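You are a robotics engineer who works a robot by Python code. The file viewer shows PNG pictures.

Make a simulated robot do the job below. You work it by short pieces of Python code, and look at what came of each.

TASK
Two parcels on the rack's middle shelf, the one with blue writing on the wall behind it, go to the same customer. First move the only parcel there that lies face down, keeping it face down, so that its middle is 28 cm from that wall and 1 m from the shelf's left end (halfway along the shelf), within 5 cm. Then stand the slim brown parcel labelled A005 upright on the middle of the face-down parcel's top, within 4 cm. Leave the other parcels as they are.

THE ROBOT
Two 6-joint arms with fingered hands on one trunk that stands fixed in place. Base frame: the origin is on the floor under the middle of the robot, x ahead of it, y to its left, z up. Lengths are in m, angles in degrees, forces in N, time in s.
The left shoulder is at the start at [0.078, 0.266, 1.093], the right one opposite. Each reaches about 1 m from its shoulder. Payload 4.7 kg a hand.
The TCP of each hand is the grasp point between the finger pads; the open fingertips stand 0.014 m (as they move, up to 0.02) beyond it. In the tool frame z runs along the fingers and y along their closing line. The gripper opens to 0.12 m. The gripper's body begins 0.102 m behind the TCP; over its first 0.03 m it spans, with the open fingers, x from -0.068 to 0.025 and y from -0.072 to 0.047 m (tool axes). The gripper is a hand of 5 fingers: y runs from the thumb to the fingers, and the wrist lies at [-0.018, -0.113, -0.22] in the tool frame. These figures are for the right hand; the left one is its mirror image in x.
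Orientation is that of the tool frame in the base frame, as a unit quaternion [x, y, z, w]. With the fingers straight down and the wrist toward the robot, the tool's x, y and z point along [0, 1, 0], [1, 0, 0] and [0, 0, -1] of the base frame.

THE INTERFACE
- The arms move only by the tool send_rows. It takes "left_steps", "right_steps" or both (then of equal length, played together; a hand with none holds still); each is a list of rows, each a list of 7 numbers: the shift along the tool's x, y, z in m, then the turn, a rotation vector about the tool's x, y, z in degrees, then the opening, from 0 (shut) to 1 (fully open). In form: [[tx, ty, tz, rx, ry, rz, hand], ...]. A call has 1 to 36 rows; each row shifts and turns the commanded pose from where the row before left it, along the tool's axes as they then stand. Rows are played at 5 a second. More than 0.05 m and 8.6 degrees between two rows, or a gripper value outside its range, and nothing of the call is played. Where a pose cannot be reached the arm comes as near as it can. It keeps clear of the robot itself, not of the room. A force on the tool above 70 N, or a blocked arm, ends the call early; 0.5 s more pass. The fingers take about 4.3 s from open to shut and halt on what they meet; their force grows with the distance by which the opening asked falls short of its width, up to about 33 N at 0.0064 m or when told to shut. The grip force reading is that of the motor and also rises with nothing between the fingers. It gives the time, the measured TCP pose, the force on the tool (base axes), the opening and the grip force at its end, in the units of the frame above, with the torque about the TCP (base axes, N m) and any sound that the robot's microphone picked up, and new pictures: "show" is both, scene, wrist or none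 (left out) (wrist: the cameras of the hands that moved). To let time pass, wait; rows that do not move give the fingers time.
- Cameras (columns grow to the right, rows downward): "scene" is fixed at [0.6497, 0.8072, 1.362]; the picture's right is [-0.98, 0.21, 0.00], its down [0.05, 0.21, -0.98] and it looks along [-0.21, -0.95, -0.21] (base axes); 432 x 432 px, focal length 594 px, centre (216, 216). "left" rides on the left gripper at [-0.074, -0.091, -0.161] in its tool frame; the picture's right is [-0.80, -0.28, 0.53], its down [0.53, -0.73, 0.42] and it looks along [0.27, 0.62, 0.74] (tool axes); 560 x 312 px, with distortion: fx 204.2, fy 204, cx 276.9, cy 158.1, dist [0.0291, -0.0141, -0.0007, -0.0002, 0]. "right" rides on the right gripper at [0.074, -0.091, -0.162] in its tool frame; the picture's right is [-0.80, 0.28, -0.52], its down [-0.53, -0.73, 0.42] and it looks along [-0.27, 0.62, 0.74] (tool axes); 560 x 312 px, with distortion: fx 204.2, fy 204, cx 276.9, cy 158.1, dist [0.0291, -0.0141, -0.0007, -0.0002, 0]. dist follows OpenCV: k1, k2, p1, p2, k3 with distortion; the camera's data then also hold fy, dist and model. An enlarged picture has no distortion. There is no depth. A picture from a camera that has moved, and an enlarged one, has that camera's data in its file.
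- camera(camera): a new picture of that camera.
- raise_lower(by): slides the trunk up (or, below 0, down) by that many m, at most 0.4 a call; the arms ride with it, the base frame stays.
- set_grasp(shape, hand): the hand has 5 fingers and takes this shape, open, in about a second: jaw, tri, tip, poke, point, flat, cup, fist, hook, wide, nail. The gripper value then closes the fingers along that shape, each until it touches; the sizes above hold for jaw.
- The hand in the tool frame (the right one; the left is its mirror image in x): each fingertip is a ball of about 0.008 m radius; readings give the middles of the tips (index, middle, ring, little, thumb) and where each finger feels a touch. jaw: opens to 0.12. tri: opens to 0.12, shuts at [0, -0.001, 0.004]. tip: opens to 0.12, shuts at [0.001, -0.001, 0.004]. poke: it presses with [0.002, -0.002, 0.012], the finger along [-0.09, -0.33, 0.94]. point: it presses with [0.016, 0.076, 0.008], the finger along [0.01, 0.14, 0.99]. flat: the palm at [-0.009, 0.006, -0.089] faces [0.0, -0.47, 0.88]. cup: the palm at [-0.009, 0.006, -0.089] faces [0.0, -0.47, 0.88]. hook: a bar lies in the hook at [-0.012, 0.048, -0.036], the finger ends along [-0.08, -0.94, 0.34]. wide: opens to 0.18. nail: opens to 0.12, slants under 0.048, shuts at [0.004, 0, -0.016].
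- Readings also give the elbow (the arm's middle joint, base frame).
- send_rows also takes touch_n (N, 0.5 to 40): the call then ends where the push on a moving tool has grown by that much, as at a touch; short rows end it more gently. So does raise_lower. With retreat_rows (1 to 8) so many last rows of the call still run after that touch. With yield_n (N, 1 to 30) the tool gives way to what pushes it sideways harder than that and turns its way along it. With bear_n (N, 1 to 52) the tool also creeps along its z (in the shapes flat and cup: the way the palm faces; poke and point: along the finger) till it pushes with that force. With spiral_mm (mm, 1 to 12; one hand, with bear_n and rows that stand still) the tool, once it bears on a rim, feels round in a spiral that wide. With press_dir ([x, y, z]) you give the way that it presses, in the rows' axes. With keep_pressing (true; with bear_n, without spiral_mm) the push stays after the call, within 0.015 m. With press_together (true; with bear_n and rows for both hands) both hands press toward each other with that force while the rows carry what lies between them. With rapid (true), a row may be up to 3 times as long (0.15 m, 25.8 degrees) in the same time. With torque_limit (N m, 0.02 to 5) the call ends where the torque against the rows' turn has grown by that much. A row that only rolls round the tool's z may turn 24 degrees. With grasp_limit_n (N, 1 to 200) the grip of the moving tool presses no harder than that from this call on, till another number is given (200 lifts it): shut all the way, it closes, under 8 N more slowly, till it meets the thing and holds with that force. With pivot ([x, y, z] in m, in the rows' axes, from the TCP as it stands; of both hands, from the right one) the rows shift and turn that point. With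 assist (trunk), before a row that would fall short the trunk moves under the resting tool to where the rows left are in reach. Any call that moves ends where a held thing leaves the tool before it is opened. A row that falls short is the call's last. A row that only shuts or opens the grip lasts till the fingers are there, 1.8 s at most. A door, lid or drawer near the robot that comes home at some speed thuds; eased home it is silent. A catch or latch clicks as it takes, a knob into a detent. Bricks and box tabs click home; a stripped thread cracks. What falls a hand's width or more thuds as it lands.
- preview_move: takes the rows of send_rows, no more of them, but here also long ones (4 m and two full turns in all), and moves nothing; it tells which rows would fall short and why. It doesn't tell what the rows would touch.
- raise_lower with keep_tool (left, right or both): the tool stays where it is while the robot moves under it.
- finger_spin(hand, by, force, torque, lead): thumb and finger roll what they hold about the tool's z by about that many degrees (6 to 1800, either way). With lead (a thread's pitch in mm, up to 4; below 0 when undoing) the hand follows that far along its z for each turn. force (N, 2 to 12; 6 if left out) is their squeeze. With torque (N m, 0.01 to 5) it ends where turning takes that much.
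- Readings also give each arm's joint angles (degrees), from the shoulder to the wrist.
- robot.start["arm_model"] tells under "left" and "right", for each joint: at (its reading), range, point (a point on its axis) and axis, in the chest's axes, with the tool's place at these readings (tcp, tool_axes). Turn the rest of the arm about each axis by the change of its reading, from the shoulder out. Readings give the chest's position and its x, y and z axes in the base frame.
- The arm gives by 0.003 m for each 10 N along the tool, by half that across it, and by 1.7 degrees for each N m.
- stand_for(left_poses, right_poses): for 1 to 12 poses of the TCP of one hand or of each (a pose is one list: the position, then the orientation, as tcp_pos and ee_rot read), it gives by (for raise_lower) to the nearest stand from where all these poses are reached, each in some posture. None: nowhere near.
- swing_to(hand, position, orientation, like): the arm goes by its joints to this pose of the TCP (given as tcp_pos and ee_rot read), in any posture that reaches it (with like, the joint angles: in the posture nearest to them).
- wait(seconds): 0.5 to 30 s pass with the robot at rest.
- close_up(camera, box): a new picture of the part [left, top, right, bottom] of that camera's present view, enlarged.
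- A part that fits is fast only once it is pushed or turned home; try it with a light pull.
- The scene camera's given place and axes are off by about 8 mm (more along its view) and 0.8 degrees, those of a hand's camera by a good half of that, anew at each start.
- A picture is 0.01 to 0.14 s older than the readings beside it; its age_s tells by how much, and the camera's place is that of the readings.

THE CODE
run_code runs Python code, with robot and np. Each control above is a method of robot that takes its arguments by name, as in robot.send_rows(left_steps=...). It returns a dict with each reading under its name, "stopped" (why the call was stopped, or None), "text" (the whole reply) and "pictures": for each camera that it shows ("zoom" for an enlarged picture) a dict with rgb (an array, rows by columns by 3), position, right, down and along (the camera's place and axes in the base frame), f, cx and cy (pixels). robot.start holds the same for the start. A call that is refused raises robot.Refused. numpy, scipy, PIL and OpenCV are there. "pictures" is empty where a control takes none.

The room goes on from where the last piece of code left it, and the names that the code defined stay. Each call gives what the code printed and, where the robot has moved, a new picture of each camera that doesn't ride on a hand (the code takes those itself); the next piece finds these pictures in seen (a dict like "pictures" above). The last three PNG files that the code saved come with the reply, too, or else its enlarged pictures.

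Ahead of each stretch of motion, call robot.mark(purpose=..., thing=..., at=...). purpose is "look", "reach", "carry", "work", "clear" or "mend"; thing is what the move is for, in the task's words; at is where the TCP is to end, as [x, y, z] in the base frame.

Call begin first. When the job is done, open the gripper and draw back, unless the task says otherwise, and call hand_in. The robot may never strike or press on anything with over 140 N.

Request:
begin()

```text
The code runs in /workdir/runs/start0.
time: 0.0
left_tcp_pos: [0.4417, 0.407, 1.1729]
left_ee_rot: [0.707, 0.708, 0.001, 0.0]
left_force: [-0.8, -0.4, -0.2]
left_moment: [0.02, 0.02, -0.01]
left_finger_gap: 0.1196
left_gripper_force: 0.0
left_shape: jaw
left_fingertips: [[-0.007, 0.0688, 0.0042], [0.0132, 0.0683, 0.0049], [0.033, 0.0691, 0.0001], [0.0507, 0.0671, -0.0217], [0.0002, -0.0695, 0.0035]]
left_joint angles: [22.2, 135.6, 0.0, 123.9, 118.7, -54.0, 37.2]
left_elbow: [0.0333, 0.5665, 1.3951]
right_tcp_pos: [0.3035, -0.4125, 1.2591]
right_ee_rot: [0.707, 0.707, 0.0, 0.001]
right_force: [0.2, 0.5, -0.3]
right_moment: [-0.04, -0.01, 0.02]
right_finger_gap: 0.1198
right_gripper_force: 0.1
right_shape: jaw
right_fingertips: [[0.0072, 0.0688, 0.0044], [-0.0124, 0.0682, 0.0048], [-0.0326, 0.0691, -0.0002], [-0.0515, 0.0671, -0.0228], [-0.0007, -0.0687, 0.0032]]
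right_joint angles: [65.4, 115.6, 0.0, 123.5, 123.6, -99.8, 48.3]
right_elbow: [0.0508, -0.6504, 1.2831]
trunk travel left (down, up): [-0.568, 0.372]
chest position: [0.002, -0.0012, 1.0911]
chest axes: [[1.0, 0.0002, -0.0015], [-0.0002, 1.0, 0.0002], [0.0015, -0.0002, 1.0]]
at 0 s; pictures: scene
```

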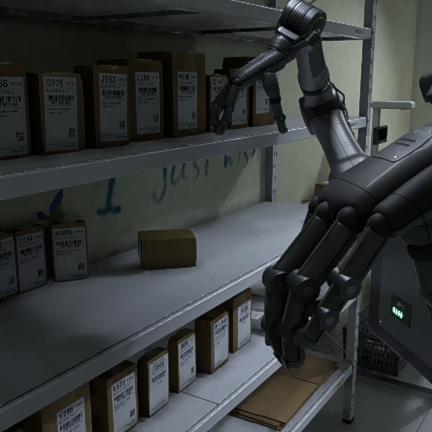

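```python
from PIL import Image
import json
print(robot.start.keys())
print(robot.start['arm_model'])
def save(p,name,scale=1):
    im=Image.fromarray(p['rgb'])
    if scale!=1: im=im.resize((int(im.width*scale),int(im.height*scale)),Image.LANCZOS)
    im.save(name)
P={}
for c in ['scene','left','right']:
    r=robot.camera(camera=c)
    p=r['pictures'][c]; P[c]=p
    print(c,{k:v for k,v in p.items() if k!='rgb'})
    save(p,c+'.png',2)
```

```text
dict_keys(['stopped', 'text', 'time', 'left_tcp_pos', 'left_ee_rot', 'left_force', 'left_moment', 'left_finger_gap', 'left_gripper_force', 'left_shape', 'left_fingertips', 'left_joint angles', 'left_elbow', 'right_tcp_pos', 'right_ee_rot', 'right_force', 'right_moment', 'right_finger_gap', 'right_gripper_force', 'right_shape', 'right_fingertips', 'right_joint angles', 'right_elbow', 'trunk travel left (down, up)', 'chest position', 'chest axes', 'pictures', 'arm_model'])
{'left': {'at': [22.19, 135.61, 0.0, 123.86, 118.69, -54.02, 37.18], 'range': [[-66.0, 170.0], [-23.0, 147.0], [0.0, 0.0], [2.0, 144.0], [-164.0, 164.0], [-115.0, 115.0], [-172.0, 172.0]], 'point': [[0.0684, 0.1915, 0.0004], [0.0768, 0.2666, 0.002], [0.0536, 0.3576, 0.0891], [0.0295, 0.5662, 0.3042], [0.1321, 0.5323, 0.3209], [0.3248, 0.4241, 0.3035], [0.3581, 0.4242, 0.2598]], 'axis': [[0.0004, -0.9554, -0.2953], [0.9254, -0.1115, 0.3623], [0.0, 0.0, 0.0], [0.3332, 0.6952, -0.6369], [-0.8692, 0.4882, 0.0783], [-0.4805, -0.7965, -0.3671], [-0.6052, -0.0018, 0.7961]], 'slides': [False, False, False, False, False, False, False], 'tcp': [0.4391, 0.4067, 0.0837], 'tool_axes': [[-0.0008, 1.0, 0.0017], [1.0, 0.0008, 0.0042], [0.0042, 0.0017, -1.0]]}, 'right': {'at': [65.42, 115.64, 0.0, 123.52, 123.6, -99.79, 48.3], 'range': [[-66.0, 170.0], [-23.0, 147.0], [0.0,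 0.0], [2.0, 144.0], [-164.0, 164.0], [-115.0, 115.0], [-172.0, 172.0]], 'point': [[0.0684, -0.191, 0.0005], [0.0886, -0.2627, 0.013], [0.0714, -0.3814, 0.0579], [0.0448, -0.6497, 0.1909], [0.0923, -0.5931, 0.2713], [0.1854, -0.4299, 0.389], [0.2186, -0.4299, 0.3452]], 'axis': [[-0.0004, -0.9553, 0.2958], [-0.4146, -0.269, -0.8694], [0.0, 0.0, 0.0], [-0.9001, 0.2621, 0.3481], [0.4198, 0.7361, 0.531], [0.5956, -0.6649, 0.4508], [0.6036, 0.0001, -0.7973]], 'slides': [False, False, False, False, False, False, False], 'tcp': [0.2993, -0.4121, 0.169], 'tool_axes': [[-0.0004, 1.0, -0.0002], [1.0, 0.0004, 0.0022], [0.0022, -0.0002, -1.0]]}}
scene {'position': array([0.6497, 0.8072, 1.362 ]), 'right': array([-0.977 ,  0.2134,  0.    ]), 'down': array([ 0.0452,  0.2067, -0.9774]), 'along': array([-0.2086, -0.9548, -0.2116]), 'f': 593.5, 'cx': 216.0, 'cy': 216.0, 'age_s': 0.091}
left {'position': array([0.3523, 0.3305, 1.3334]), 'right': array([-0.2791, -0.8022, -0.5279]), 'down': array([-0.7318,  0.5335, -0.424 ]), 'along': array([ 0.6217,  0.268 , -0.736 ]), 'f': 204.2, 'cx': 276.9, 'cy': 158.1, 'fy': 204.0, 'dist': array([ 0.0291, -0.0141, -0.0007, -0.0002,  0.    ]), 'model': 'radial', 'age_s': 0.087}
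right {'position': array([ 0.2125, -0.3386,  1.4209]), 'right': array([ 0.2791, -0.8045,  0.5243]), 'down': array([-0.732 , -0.5316, -0.426 ]), 'along': array([ 0.6215, -0.2649, -0.7372]), 'f': 204.2, 'cx': 276.9, 'cy': 158.1, 'fy': 204.0, 'dist': array([ 0.0291, -0.0141, -0.0007, -0.0002,  0.    ]), 'model': 'radial', 'age_s': 0.107}
at 0 s; pictures: scene.png, left.png, right.png
```

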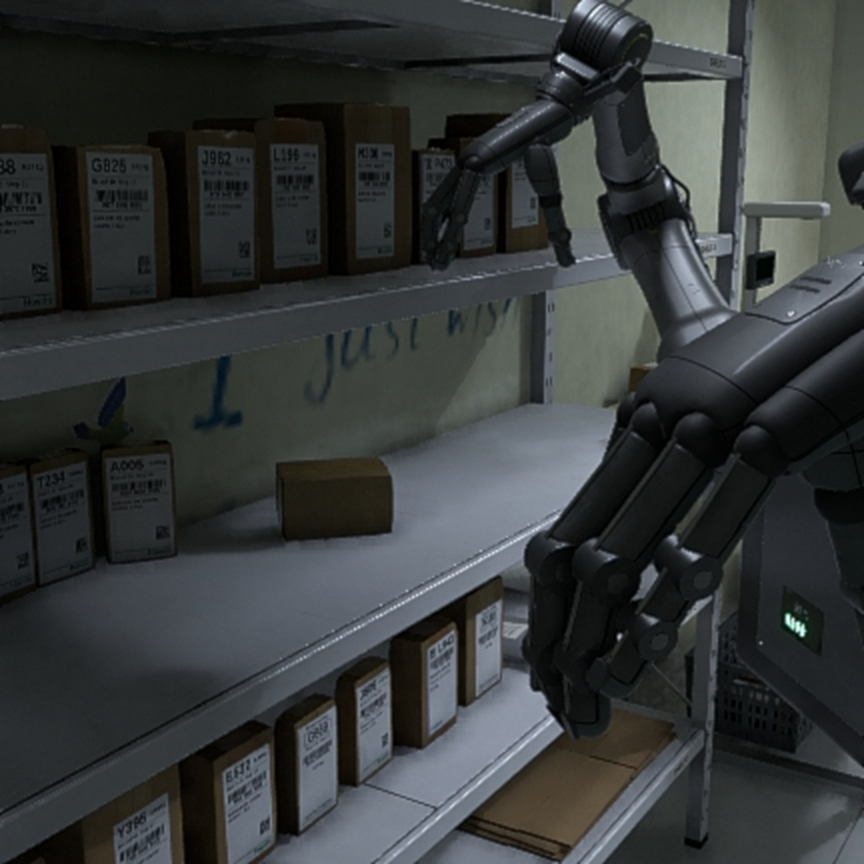

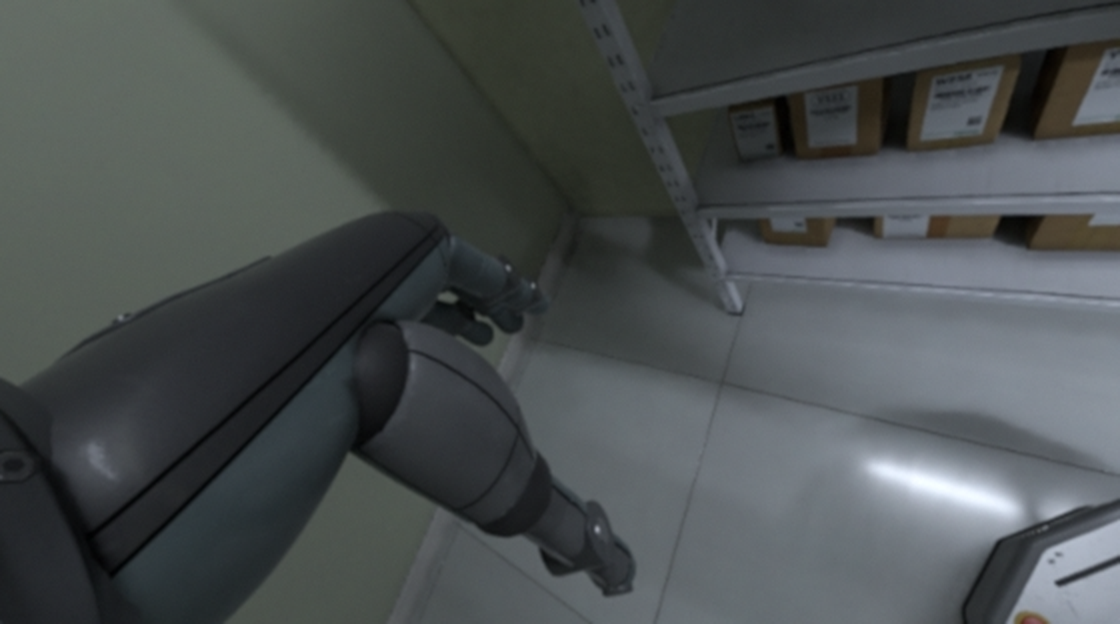

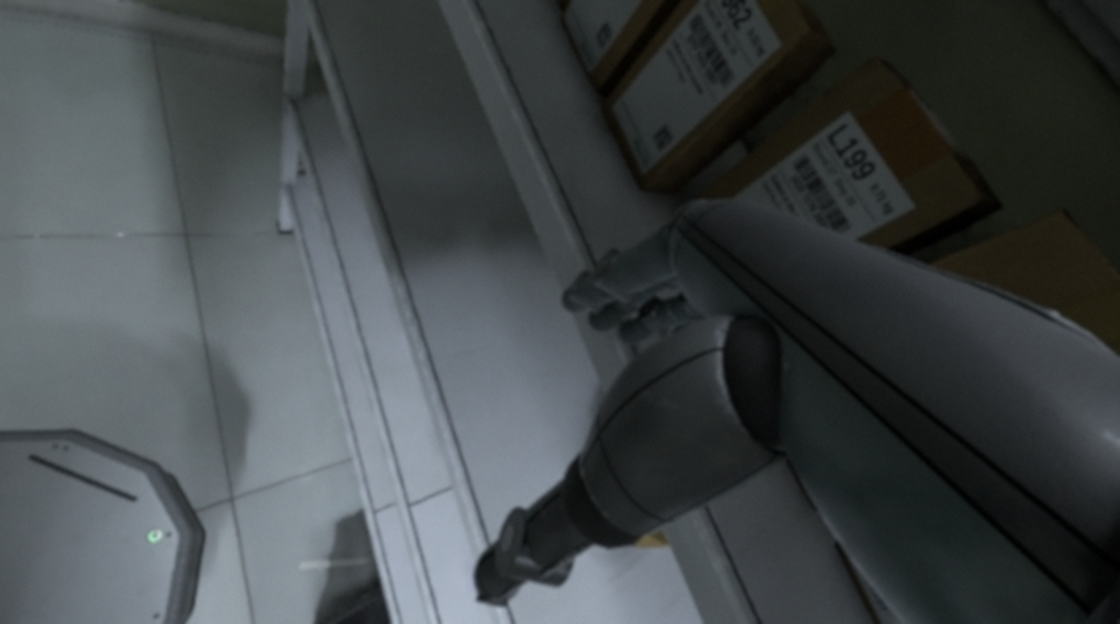

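```python
import cv2
def gam(a,g=0.6):
    return (255*(a/255.)**g).astype(np.uint8)
def zoom(cam,box,name,g=0.6):
    r=robot.close_up(camera=cam,box=box)
    p=r['pictures']['zoom']
    Image.fromarray(gam(p['rgb'],g)).save(name)
    print(name,p['rgb'].shape,{k:v for k,v in p.items() if k!='rgb'})
    return p
Z={}
Z['a']=zoom('scene',[0,180,110,320],'za.png')
Z['b']=zoom('scene',[120,200,220,300],'zb.png')
Z['c']=zoom('scene',[0,0,432,432],'zc.png')
```

```text
za.png (432, 432, 3) {'position': array([0.6497, 0.8072, 1.362 ]), 'right': array([-0.977 ,  0.2134,  0.    ]), 'down': array([ 0.0452,  0.2067, -0.9774]), 'along': array([-0.2086, -0.9548, -0.2116]), 'f': 1831.2, 'cx': 666.5, 'cy': 111.1, 'age_s': 0.091}
zb.png (432, 432, 3) {'position': array([0.6497, 0.8072, 1.362 ]), 'right': array([-0.977 ,  0.2134,  0.    ]), 'down': array([ 0.0452,  0.2067, -0.9774]), 'along': array([-0.2086, -0.9548, -0.2116]), 'f': 2563.7, 'cx': 414.7, 'cy': 69.1, 'age_s': 0.091}
zc.png (432, 432, 3) {'position': array([0.6497, 0.8072, 1.362 ]), 'right': array([-0.977 ,  0.2134,  0.    ]), 'down': array([ 0.0452,  0.2067, -0.9774]), 'along': array([-0.2086, -0.9548, -0.2116]), 'f': 593.5, 'cx': 216.0, 'cy': 216.0, 'age_s': 0.091}
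at 0 s; pictures: za.png, zb.png, zc.png
```

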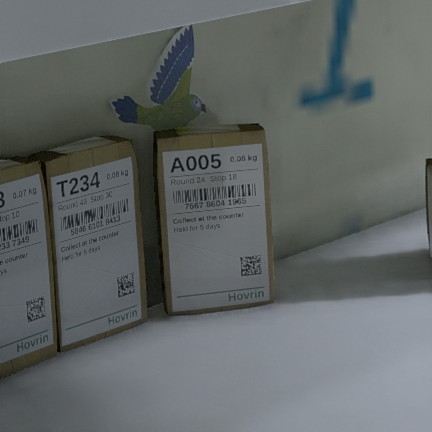

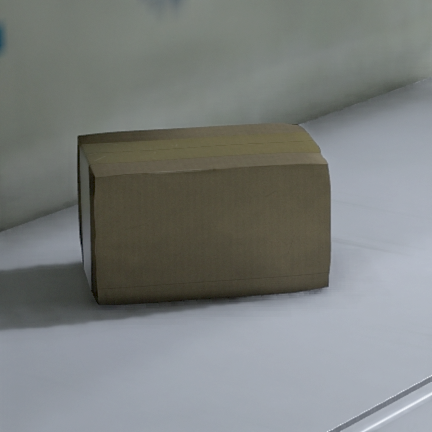

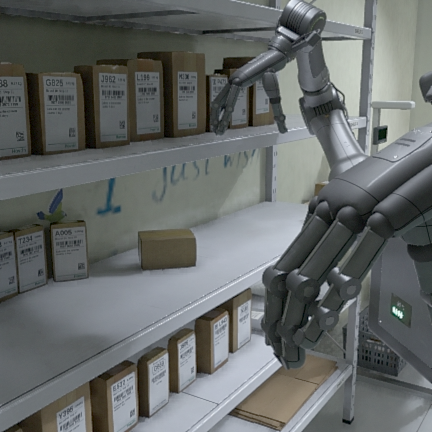

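```python
np.set_printoptions(precision=4,suppress=True,linewidth=150)
def ray(p,u,v):
    if 'dist' in p:
        K=np.array([[p['f'],0,p['cx']],[0,p['fy'],p['cy']],[0,0,1]])
        x,y=cv2.undistortPoints(np.array([[[u,v]]],float),K,np.array(p['dist']))[0,0]
    else:
        x=(u-p['cx'])/p['f']; y=(v-p['cy'])/p['f']
    d=p['along']+x*p['right']+y*p['down']
    return np.array(p['position']),d/np.linalg.norm(d)
def onz(p,u,v,z):
    o,d=ray(p,u,v); return o+d*(z-o[2])/d[2]
def proj(p,X):
    X=np.atleast_2d(X)-p['position']
    x=X@p['right']/(X@p['along']); y=X@p['down']/(X@p['along'])
    if 'dist' in p:
        k1,k2,p1,p2,k3=p['dist']; r2=x*x+y*y; s=1+k1*r2+k2*r2*r2
        x,y=x*s+2*p1*x*y+p2*(r2+2*x*x),y*s+p1*(r2+2*y*y)+2*p2*x*y
        return np.c_[p['cx']+p['f']*x,p['cy']+p['fy']*y]
    return np.c_[p['cx']+p['f']*x,p['cy']+p['f']*y]
def tri(*rs):
    A=np.zeros((3,3));b=np.zeros(3)
    for o,d in rs:
        M=np.eye(3)-np.outer(d,d);A+=M;b+=M@o
    X=np.linalg.solve(A,b)
    return X,[round(float(np.linalg.norm(np.cross(X-o,d))),4) for o,d in rs]
print(onz(P['scene'],348.5,422.5,0))
print(onz(P['left'],368.5,156,0))
print(onz(P['right'],143,116,0))
print(tri(ray(P['left'],368.5,156),ray(P['right'],143,116)))
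Z['l1']=zoom('left',[270,0,450,180],'za.png')
Z['l2']=zoom('left',[400,0,560,160],'zb.png')
Z['r1']=zoom('right',[110,0,270,160],'zc.png')
```

```text
[-0.365  -1.2549  0.    ]
[1.0477 0.1989 0.    ]
[1.0585 0.1853 0.    ]
(array([ 1.0683,  0.1952, -0.0273]), [0.0056, 0.0056])
za.png (312, 560, 3) {'position': array([0.3523, 0.3305, 1.3334]), 'right': array([-0.2791, -0.8022, -0.5279]), 'down': array([-0.7318,  0.5335, -0.424 ]), 'along': array([ 0.6217,  0.268 , -0.736 ]), 'f': 357.6, 'cx': 136.2, 'cy': 273.4, 'age_s': 0.087}
zb.png (312, 560, 3) {'position': array([0.3523, 0.3305, 1.3334]), 'right': array([-0.2791, -0.8022, -0.5279]), 'down': array([-0.7318,  0.5335, -0.424 ]), 'along': array([ 0.6217,  0.268 , -0.736 ]), 'f': 389.8, 'cx': 2.8, 'cy': 307.6, 'age_s': 0.087}
zc.png (312, 560, 3) {'position': array([ 0.2125, -0.3386,  1.4209]), 'right': array([ 0.2791, -0.8045,  0.5243]), 'down': array([-0.732 , -0.5316, -0.426 ]), 'along': array([ 0.6215, -0.2649, -0.7372]), 'f': 402.7, 'cx': 448.9, 'cy': 307.8, 'age_s': 0.107}
at 0 s; pictures: za.png, zb.png, zc.png
```

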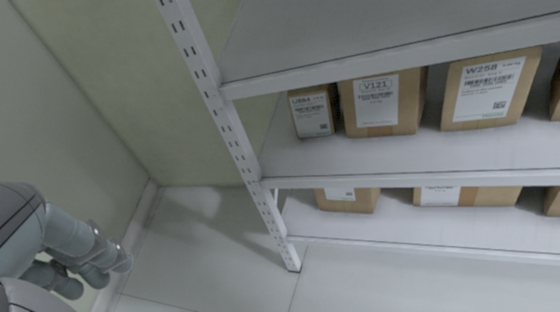

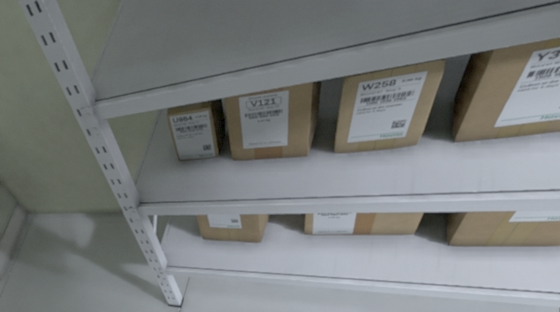

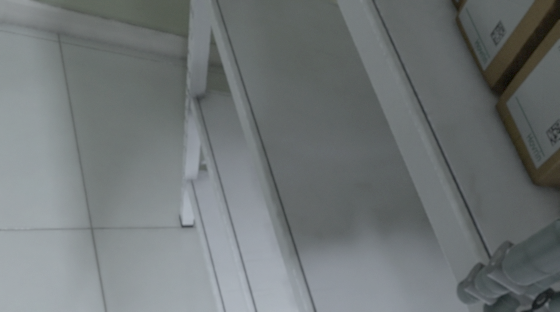

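```python
def mosaic_scene(n=4):
    s=432//n
    big=np.zeros((432*n,432*n,3),np.uint8)
    for i in range(n):
        for j in range(n):
            p=robot.close_up(camera='scene',box=[j*s,i*s,(j+1)*s,(i+1)*s])['pictures']['zoom']
            big[i*432:(i+1)*432,j*432:(j+1)*432]=p['rgb']
            if i==0 and j==0: q=dict(p)
    q['rgb']=big
    return q
S0=mosaic_scene(4)
print({k:v for k,v in S0.items() if k!='rgb'})
Image.fromarray(gam(S0['rgb'])).save('S0.png')
```

```text
{'position': array([0.6497, 0.8072, 1.362 ]), 'right': array([-0.977 ,  0.2134,  0.    ]), 'down': array([ 0.0452,  0.2067, -0.9774]), 'along': array([-0.2086, -0.9548, -0.2116]), 'f': 2373.8, 'cx': 864.0, 'cy': 864.0, 'age_s': 0.091}
at 0 s; pictures: S0.png
```

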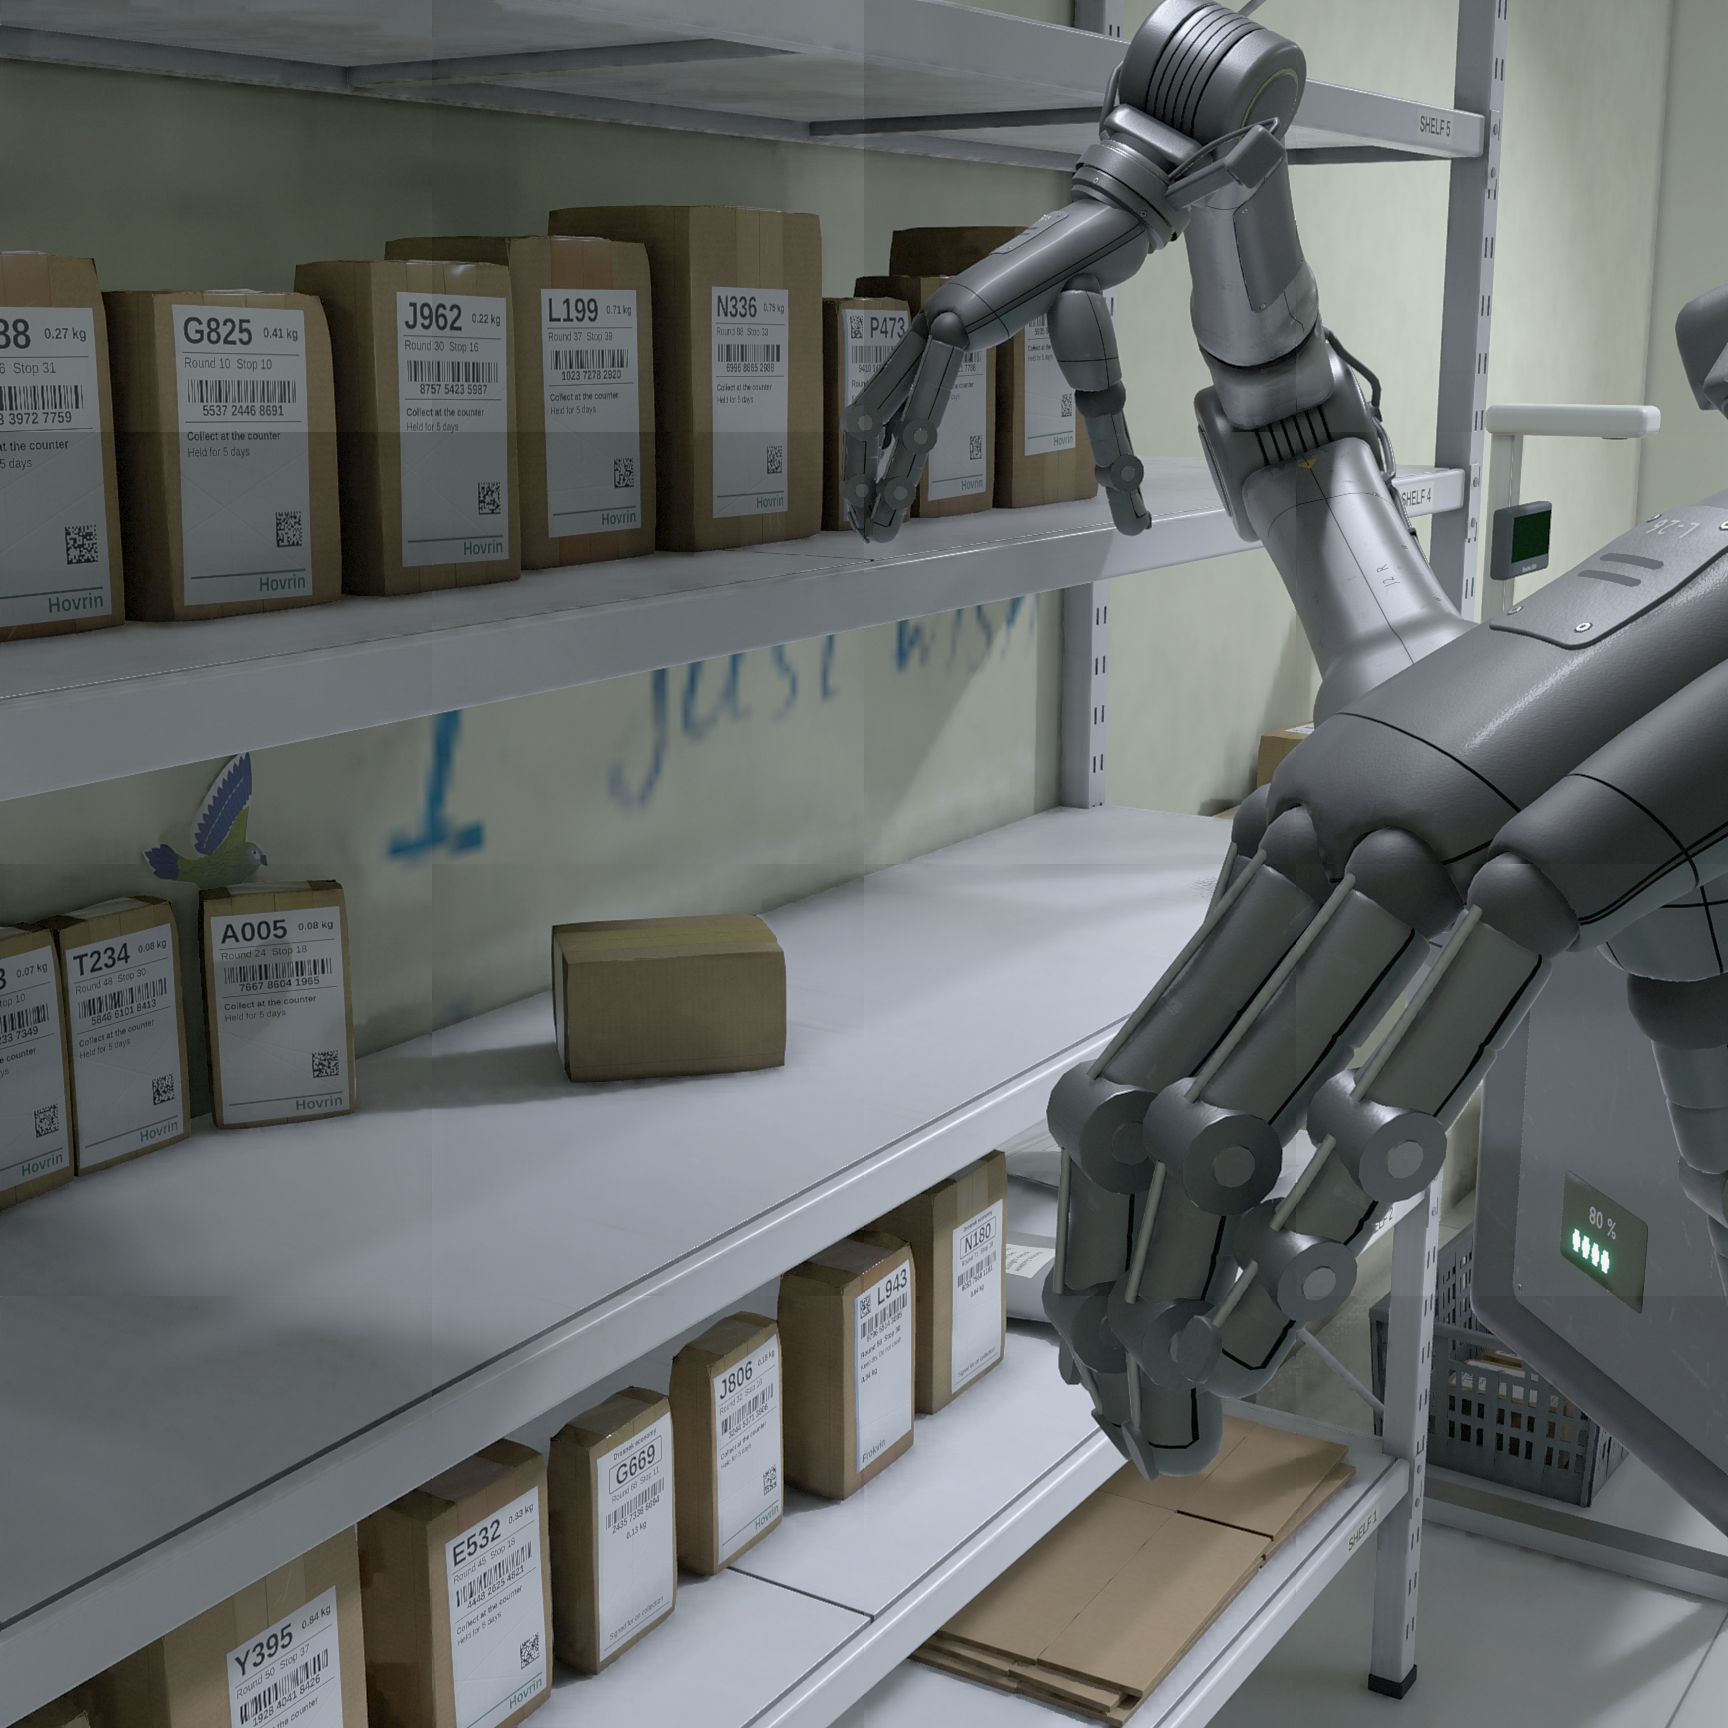

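```python
def mosaic_hand(cam,k=3,n=3):
    W,H=560*k,312*k
    f=204.2*k; cx=276.9*k; cy=158.1*k
    big=np.zeros((H,W,3),np.uint8)
    for i in range(n):
        for j in range(n):
            box=[max(0,j*560/n-5),max(0,i*312/n-3),min(560,(j+1)*560/n+5),min(312,(i+1)*312/n+3)]
            p=robot.close_up(camera=cam,box=[int(b) for b in box])['pictures']['zoom']
            s=f/p['f']
            M=np.array([[s,0,cx-s*p['cx']+0.5*s-0.5],[0,s,cy-s*p['cy']+0.5*s-0.5]])
            w=cv2.warpAffine(p['rgb'],M,(W,H),flags=cv2.INTER_CUBIC)
            m=cv2.warpAffine(np.ones(p['rgb'].shape[:2],np.float32),M,(W,H))>0.999
            big[m]=w[m]
    q={kk:p[kk] for kk in ['position','right','down','along']}
    q.update(rgb=big,f=f,cx=cx,cy=cy)
    return q
L0=mosaic_hand('left'); R0=mosaic_hand('right')
Image.fromarray(gam(L0['rgb'])).save('L0.png');Image.fromarray(gam(R0['rgb'])).save('R0.png')
```

```text
at 0 s; pictures: L0.png, R0.png
```

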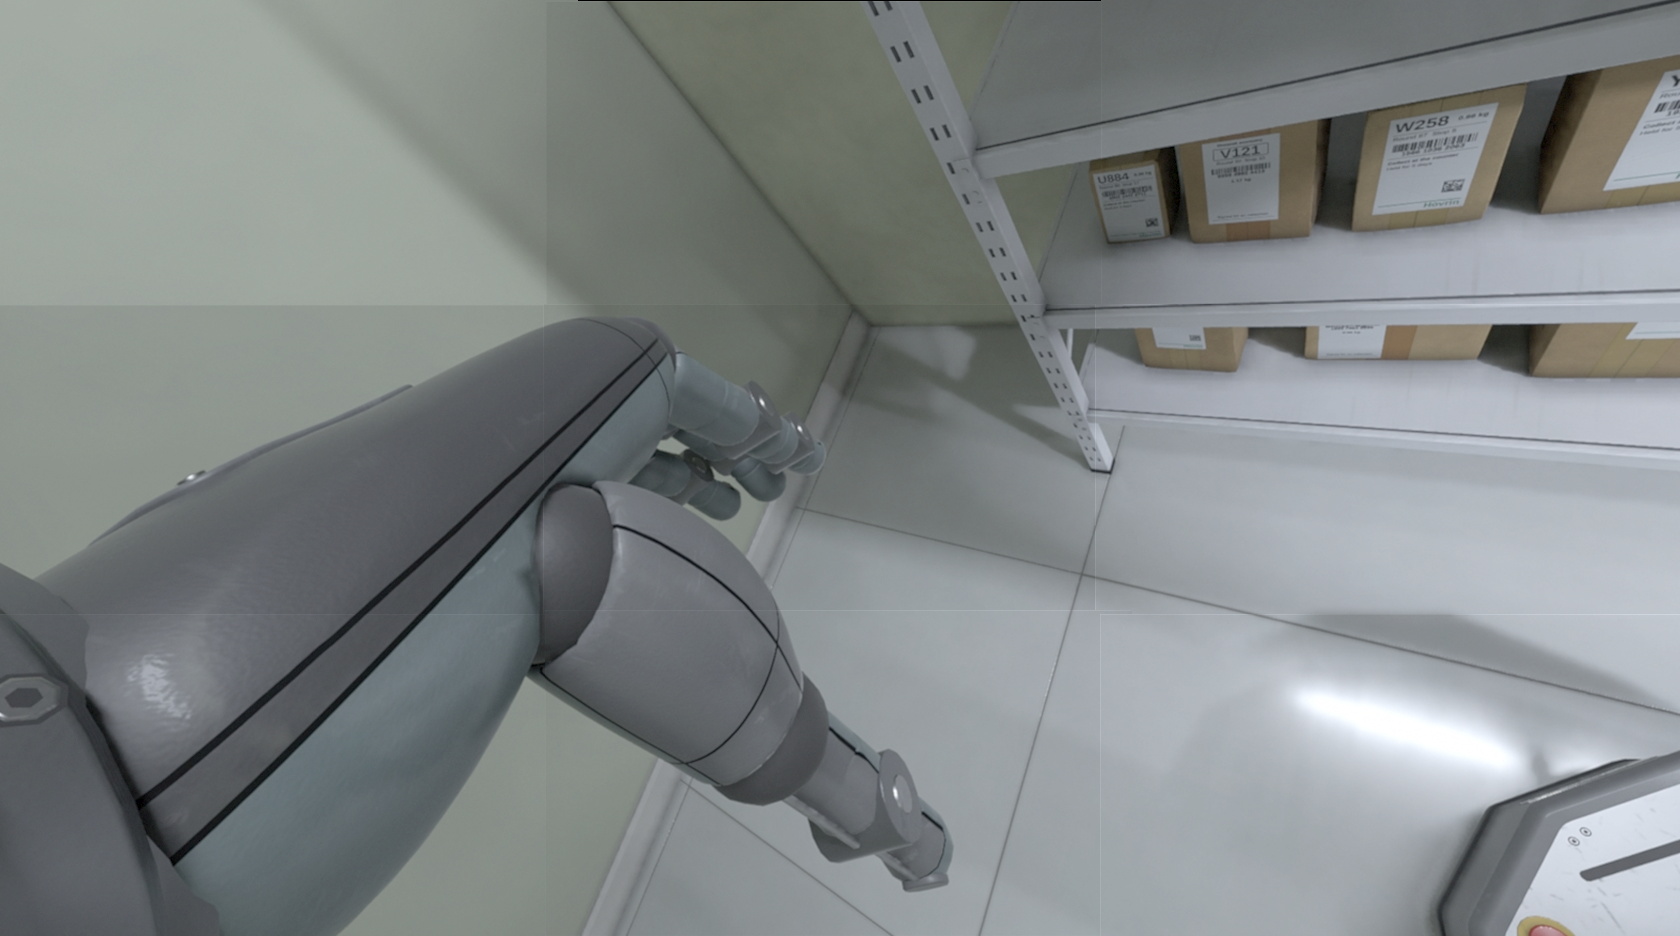

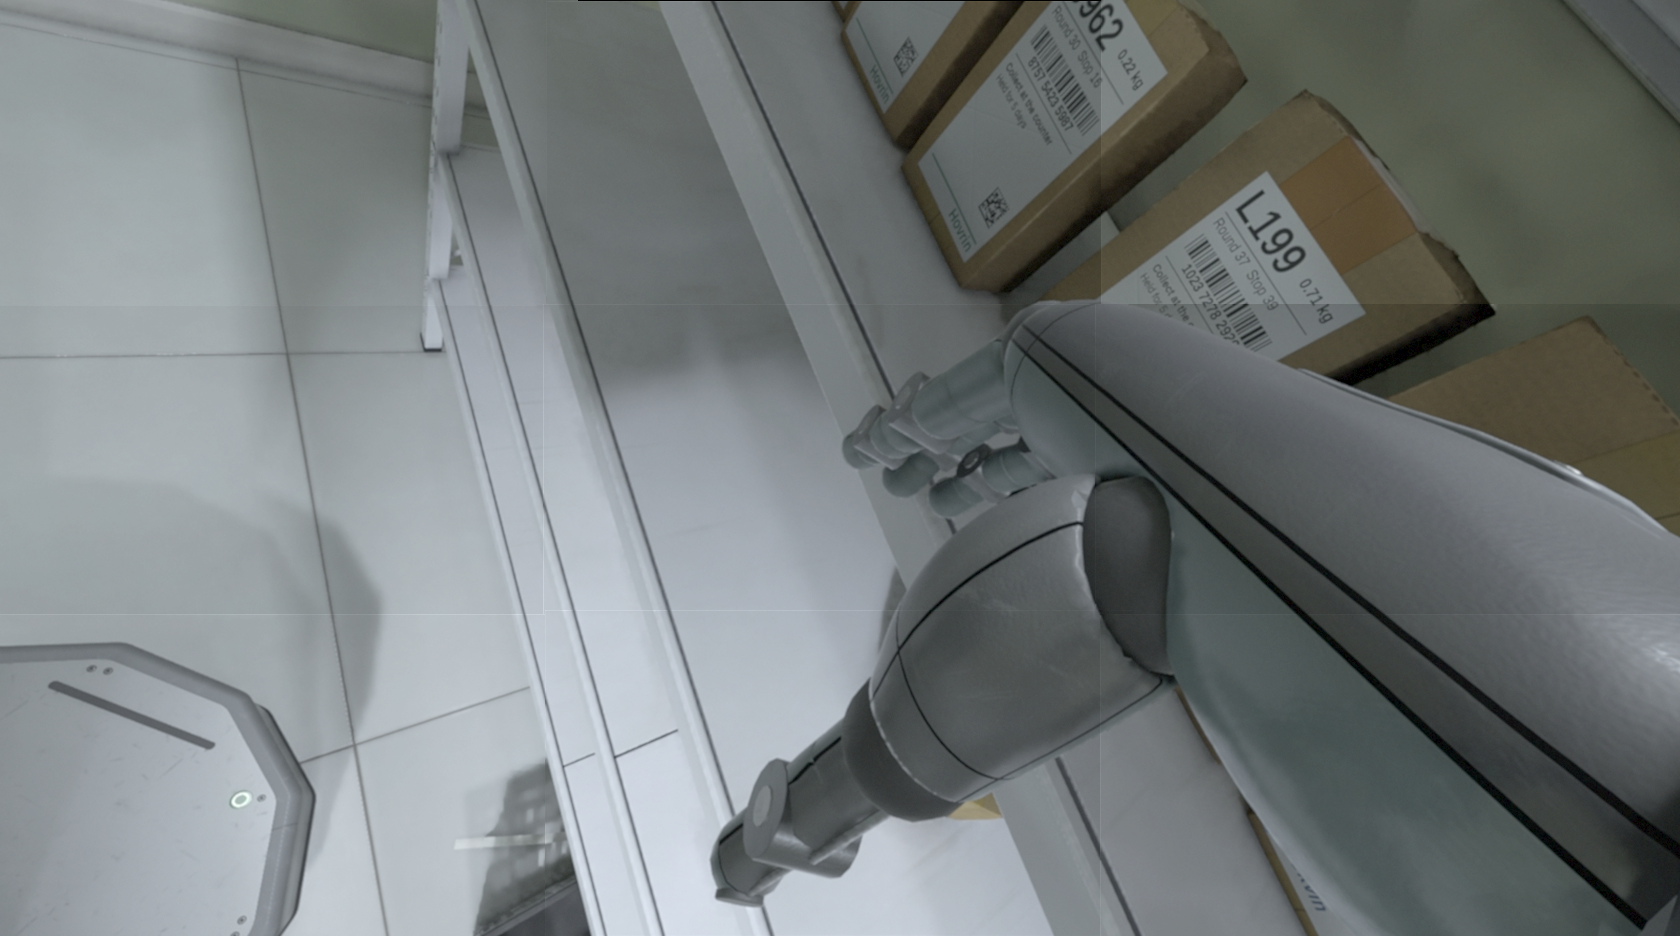

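```python
from scipy.optimize import least_squares
from scipy.spatial.transform import Rotation as Rot
def corr(p,c):
    q=dict(p); B=np.c_[p['right'],p['down'],p['along']]
    U,_,Vt=np.linalg.svd(B); B=U@Vt
    B2=B@Rot.from_rotvec(c[3:]).as_matrix()
    q['position']=p['position']+B@c[:3]; q['right'],q['down'],q['along']=B2.T
    return q
class BA:
    def __init__(s): s.v={}; s.obs=[]; s.pri=[]
    def var(s,**k):
        for n,x in k.items():
            if n not in s.v: s.v[n]=np.atleast_1d(np.array(x,float))
    def unpack(s,x):
        o={};i=0
        for n,v in s.v.items():
            o[n]=x[i:i+len(v)] if len(v)>1 else x[i]; i+=len(v)
        return o
    def res(s,x,verbose=False):
        V=s.unpack(x); out=[]; cache={}
        for (name,img,cam,kind,fn,px,sig) in s.obs:
            if id(img) not in cache: cache[id(img)]=corr(img,V[cam])
            q=cache[id(img)]; px=np.atleast_2d(np.array(px,float))
            if kind=='p': r=(proj(q,fn(V))-px).ravel()
            else:
                A,B=fn(V); n=np.cross(A-q['position'],B-q['position'])
                l=np.array([n@q['right'],n@q['down'],n@q['along']])
                r=(l[0]*(px[:,0]-q['cx'])+l[1]*(px[:,1]-q['cy'])+l[2]*q['f'])/np.hypot(l[0],l[1])
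            if verbose: print(name,cam,np.round(r,1))
            out.append(r/sig)
        for fn in s.pri: out.append(np.atleast_1d(fn(V)))
        return np.concatenate(out)
    def solve(s,verbose=True):
        x0=np.concatenate(list(s.v.values()))
        r=least_squares(s.res,x0,loss='soft_l1',f_scale=2,x_scale='jac')
        V=s.unpack(r.x); sd=s.unpack(np.sqrt(np.diag(np.linalg.pinv(r.jac.T@r.jac))))
        if verbose: s.res(r.x,True)
        for n in V:
            s.v[n]=np.atleast_1d(V[n]); print(n,np.round(V[n],4),'+-',np.round(sd[n],4))
        return V
def RK(V,s,d,z):
    th=V['th']; n=np.array([np.cos(th),np.sin(th),0]); u=np.array([np.sin(th),-np.cos(th),0])
    return u*(s+V['s0'])+n*(d+V['d0'])+np.array([0,0,z])
ba=BA()
ba.var(cs=np.zeros(6),cl=np.zeros(6),cr=np.zeros(6),th=-0.78,s0=0.14,d0=0.63,z1=0.15,z2=0.5,z3=0.88,z4=1.25,df=-0.015,hb=0.05,db=0.45,sl=-0.99,tile=[0.8,0.2],
       a=[.5,-.5,1.4],b=[.5,-.5,1.3],c=[.55,-.45,1.3],d=[.5,-.55,1.4],e=[.45,-.6,1.4],ft=[-1,-0.02],fr=[1,-0.02])
for cn,sp,sr in [('cs',0.007,0.6),('cl',0.003,0.35),('cr',0.003,0.35)]:
    ba.pri.append(lambda V,cn=cn,sp=sp,sr=sr: V[cn]/np.r_[[sp]*3,[np.radians(sr)]*3])
def along(dk,zf): return lambda V:(RK(V,-1,dk(V),zf(V)),RK(V,1,dk(V),zf(V)))
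def dark(k): return along(lambda V:0,lambda V:V['z%d'%k])
def low(k): return along(lambda V:V['df'],lambda V:V['z%d'%k]-V['hb'])
def seam(k): return lambda V:(RK(V,0,0,V['z%d'%k]),RK(V,0,0.4,V['z%d'%k]))
def ledge(k): return lambda V:(RK(V,V['sl'],0,V['z%d'%k]),RK(V,V['sl'],0.4,V['z%d'%k]))
back3=along(lambda V:V['db'],lambda V:V['z3'])
O=ba.obs
def add(img,cam,sig,*items):
    for name,kind,fn,px in items: O.append((name,img,cam,kind,fn,px,sig))
pt=lambda n:(lambda V:V[n])
add(S0,'cs',2.5,('d3','l',dark(3),[(0,1622),(432,1388),(1118,1022)]),('d4','l',dark(4),[(0,697),(864,562)]),
 ('d2','l',dark(2),[(745,1727),(872,1618),(1100,1430)]),('s2','l',seam(2),[(872,1618),(730,1568)]),('s4','l',seam(4),[(872,561),(740,551)]),
 ('l4','l',low(4),[(0,800),(864,627),(1255,548)]),('l3','l',low(3),[(20,1727),(1050,1125)]),('b3','l',back3,[(358,1057),(552,992),(864,875),(1060,806)]),
 ('a','p',pt('a'),(505,294)),('b','p',pt('b'),(509,559)),('c','p',pt('c'),(402,566)),('d','p',pt('d'),(541,289)),('e','p',pt('e'),(636,290)),
 ('fr','p',lambda V:RK(V,*V['fr'],0),(1403,1698)))
add(L0,'cl',2,('d3','l',dark(3),[(978,150),(1680,3)]),('d2','l',dark(2),[(1047,310),(1680,290)]),('d1','l',dark(1),[(1090,409),(1680,449)]),
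 ('le3','l',ledge(3),[(978,150),(1018,0)]),('l3','l',low(3),[(985,178),(1680,56)]),('tile','p',lambda V:np.r_[V['tile'],0],(1083,574)),('ft','p',lambda V:RK(V,*V['ft'],0),(1111,473)))
add(R0,'cr',2,('d3','l',dark(3),[(475,0),(597,360),(735,810),(772,935)]),('d4','l',dark(4),[(711,0),(893,398),(1058,760),(1138,935)]),
 ('d2','l',dark(2),[(449,155),(616,757),(665,935)]),('s2','l',seam(2),[(616,757),(677,730)]),('d1','l',dark(1),[(440,282),(563,767),(604,935)]),('s1','l',seam(1),[(563,767),(594,754)]),
 ('l4','l',low(4),[(660,0),(1053,935)]),('tile','p',lambda V:np.r_[V['tile'],0],(288,353)),
 ('a','p',pt('a'),(1167,72)),('b','p',pt('b'),(966,262)),('c','p',pt('c'),(918,165)),('d','p',pt('d'),(1267,171)),('e','p',pt('e'),(1365,313)))
V=ba.solve()
st=robot.start
for h in ['left','right']:
    R=Rot.from_quat(st[h+'_ee_rot']); X=R.apply(np.array(st[h+'_fingertips']))+st[h+'_tcp_pos']
    print(proj(S0,X),proj(corr(S0,V['cs']),X))
```

```text
d3 cs [-3.7 -4.5 -0.7]
d4 cs [-0.1 -0.1]
d2 cs [ 0.3 -1.6  0.9]
s2 cs [-1.4  0.4]
s4 cs [-0.7  1.2]
l4 cs [ 0.1 -1.2 -2.4]
l3 cs [5.9 4.8]
b3 cs [-0.9  3.3 -1.7 -0.6]
a cs [0.2 1.3]
b cs [-0.7 -1.5]
c cs [0.3 0.6]
d cs [-0.2 -1.9]
e cs [-0.2 -1.6]
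fr cs [-0.  0.]
d3 cl [0.5 2.5]
d2 cl [-0.  -0.4]
d1 cl [-0.4 -1. ]
le3 cl [  7.2 -12. ]
l3 cl [-1.6 -0.3]
tile cl [-0.1 -0.6]
ft cl [0. 0.]
d3 cr [ 1.5 -6.  -1.7  0.8]
d4 cr [2.7 1.5 0.9 0.4]
d2 cr [ 0.  -0.6 -0.5]
s2 cr [3.1 2.4]
d1 cr [0.4 0.8 2.5]
s1 cr [-3.2 -3. ]
l4 cr [-2.1 -1.1]
tile cr [-0.3  0.4]
a cr [ 0.4 -0.4]
b cr [-0.9  0.8]
c cr [ 0.4 -0.3]
d cr [-0.6  0.5]
e cr [-0.4  0.4]
cs [ 0.0031  0.0048 -0.0004 -0.0117 -0.0002  0.0016] +- [0.0057 0.0042 0.0063 0.0028 0.0042 0.0042]
cl [-0.0014 -0.0018 -0.0016 -0.0001  0.003   0.003 ] +- [0.003  0.0029 0.0029 0.0041 0.0046 0.0039]
cr [-0.0009  0.0009  0.0012 -0.0043 -0.0031 -0.0048] +- [0.0028 0.0028 0.0028 0.0036 0.0025 0.0036]
th -0.7848 +- 0.0044
s0 0.1136 +- 0.0049
d0 0.6112 +- 0.0037
z1 0.2494 +- 0.0095
z2 0.5599 +- 0.0056
z3 0.8684 +- 0.0039
z4 1.2246 +- 0.0026
df -0.0115 +- 0.0019
hb 0.0348 +- 0.0013
db 0.3998 +- 0.0059
sl -0.9837 +- 0.0101
tile [0.8572 0.3597] +- [0.0062 0.0061]
a [ 0.5605 -0.437   1.3703] +- [0.0047 0.0035 0.0027]
b [ 0.5636 -0.4352  1.2382] +- [0.0044 0.0036 0.003 ]
c [ 0.619 -0.382  1.24 ] +- [0.0045 0.0035 0.003 ]
d [ 0.5375 -0.4959  1.3751] +- [0.0047 0.0039 0.0028]
e [ 0.4805 -0.5475  1.3752] +- [0.0046 0.0044 0.0028]
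ft [-0.9738 -0.0197] +- [0.0076 0.0069]
fr [ 0.96   -0.0227] +- [0.0103 0.0069]
[[1118.1877 1373.3626]
 [1155.2569 1421.3862]
 [1188.8715 1444.7073]
 [1240.4669 1369.526 ]
 [1781.2475 1323.782 ]] [[1102.5948 1318.7606]
 [1138.8627 1365.3669]
 [1171.5601 1387.2422]
 [1222.0498 1310.9786]
 [1764.4821 1269.5704]]
[[ 887.5127  560.389 ]
 [ 880.3668  557.9455]
 [ 870.4899  545.4266]
 [ 866.6617  500.722 ]
 [1133.9663  552.4983]] [[ 881.4221  522.8509]
 [ 874.3525  520.5487]
 [ 864.5252  508.1355]
 [ 860.6793  463.3862]
 [1128.3534  514.8   ]]
at 0 s; pictures: none, as the robot has not moved
```

```python
def toR(X,V_=None):
    W=V if V_ is None else V_
    th=W['th']; n=np.array([np.cos(th),np.sin(th),0]); u=np.array([np.sin(th),-np.cos(th),0])
    X=np.array(X,float)
    return np.stack([X@u-W['s0'],X@n-W['d0'],X[...,2]],-1)
Sc=corr(S0,V['cs']);Lc=corr(L0,V['cl']);Rc=corr(R0,V['cr'])
def height(q,base,px):
    o,d=ray(q,*px); t=np.linalg.norm((base-o)[:2])/np.linalg.norm(d[:2]); return (o+t*d)
for n,b,t in [('FD near-left',(572,1081),(568,964)),('FD near-right',(784,1066),(784,951)),('FD far-left',(555,1040),(552,926)),
   ('A left',(220,1129),(205,893)),('A right',(356,1114),(341,881)),('T right',(190,1138),(172,900)),('T left',(78,1176),(58,925))]:
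    X=onz(Sc,*b,V['z3']); print(n,toR(X),toR(height(Sc,X,t)))
for px in [(568,964),(784,951),(552,926),(756,914)]: print(toR(onz(Sc,*px,V['z3']+0.077)))
print('wall floor',[toR(onz(Lc,*p,0)) for p in [(872,325),(950,325),(1018,325)]])
print('FD in R0',[toR(onz(Rc,*p,V['z3'])) for p in [(948,819),(1000,819)]])
for k in ['left_tcp_pos','right_tcp_pos','left_elbow','right_elbow']: print(k,toR(st[k]))
print(toR([0.078,-0.266,1.093]),toR([0.078,0.266,1.093]))
Z['a']=zoom('scene',[30,212,104,286],'za.png')
Z['b']=zoom('scene',[130,214,204,288],'zb.png')
Z['c']=zoom('left',[270,80,370,136],'zc.png')
for n in ['za','zb','zc']:
    im=Image.open(n+'.png'); im.resize((im.width*2,im.height*2),Image.LANCZOS).save(n+'.png')
```

```text
FD near-left [0.0121 0.2444 0.8684] [0.0119 0.2446 0.9485]
FD near-right [0.1137 0.1444 0.8684] [0.1141 0.1438 0.9485]
FD far-left [0.0771 0.3131 0.8684] [0.0774 0.3128 0.9505]
A left [-0.1794  0.3681  0.8684] [-0.1792  0.3679  1.0193]
A right [-0.1132  0.3171  0.8684] [-0.1144  0.3183  1.0201]
T right [-0.2009  0.371   0.8684] [-0.2017  0.3716  1.0191]
T left [-0.2823  0.3752  0.8684] [-0.2823  0.3752  1.0206]
[0.0205 0.2518 0.9454]
[0.1236 0.1504 0.9454]
[0.0927 0.3258 0.9454]
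[0.197  0.2251 0.9454]
wall floor [array([-1.8096,  0.3911,  0.    ]), array([-1.5223,  0.3859,  0.    ]), array([-1.3113,  0.382 ,  0.    ])]
FD in R0 [array([0.1805, 0.2128, 0.8684]), array([0.2121, 0.2792, 0.8684])]
left_tcp_pos [-0.7137 -0.5863  1.1729]
right_tcp_pos [-0.0362 -0.105   1.2591]
left_elbow [-0.5379 -0.988   1.3951]
right_elbow [ 0.3107 -0.1157  1.2831]
[ 0.0195 -0.3681  1.093 ] [-0.3569 -0.744   1.093 ]
za.png (432, 432, 3) {'position': array([0.6497, 0.8072, 1.362 ]), 'right': array([-0.977 ,  0.2134,  0.    ]), 'down': array([ 0.0452,  0.2067, -0.9774]), 'along': array([-0.2086, -0.9548, -0.2116]), 'f': 3464.5, 'cx': 1085.8, 'cy': 23.4, 'age_s': 0.091}
zb.png (432, 432, 3) {'position': array([0.6497, 0.8072, 1.362 ]), 'right': array([-0.977 ,  0.2134,  0.    ]), 'down': array([ 0.0452,  0.2067, -0.9774]), 'along': array([-0.2086, -0.9548, -0.2116]), 'f': 3464.5, 'cx': 502.1, 'cy': 11.7, 'age_s': 0.091}
zc.png (312, 560, 3) {'position': array([0.3523, 0.3305, 1.3334]), 'right': array([-0.2791, -0.8022, -0.5279]), 'down': array([-0.7318,  0.5335, -0.424 ]), 'along': array([ 0.6217,  0.268 , -0.736 ]), 'f': 1140.9, 'cx': 40.4, 'cy': 434.5, 'age_s': 0.087}
at 0 s; pictures: za.png, zb.png, zc.png
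```

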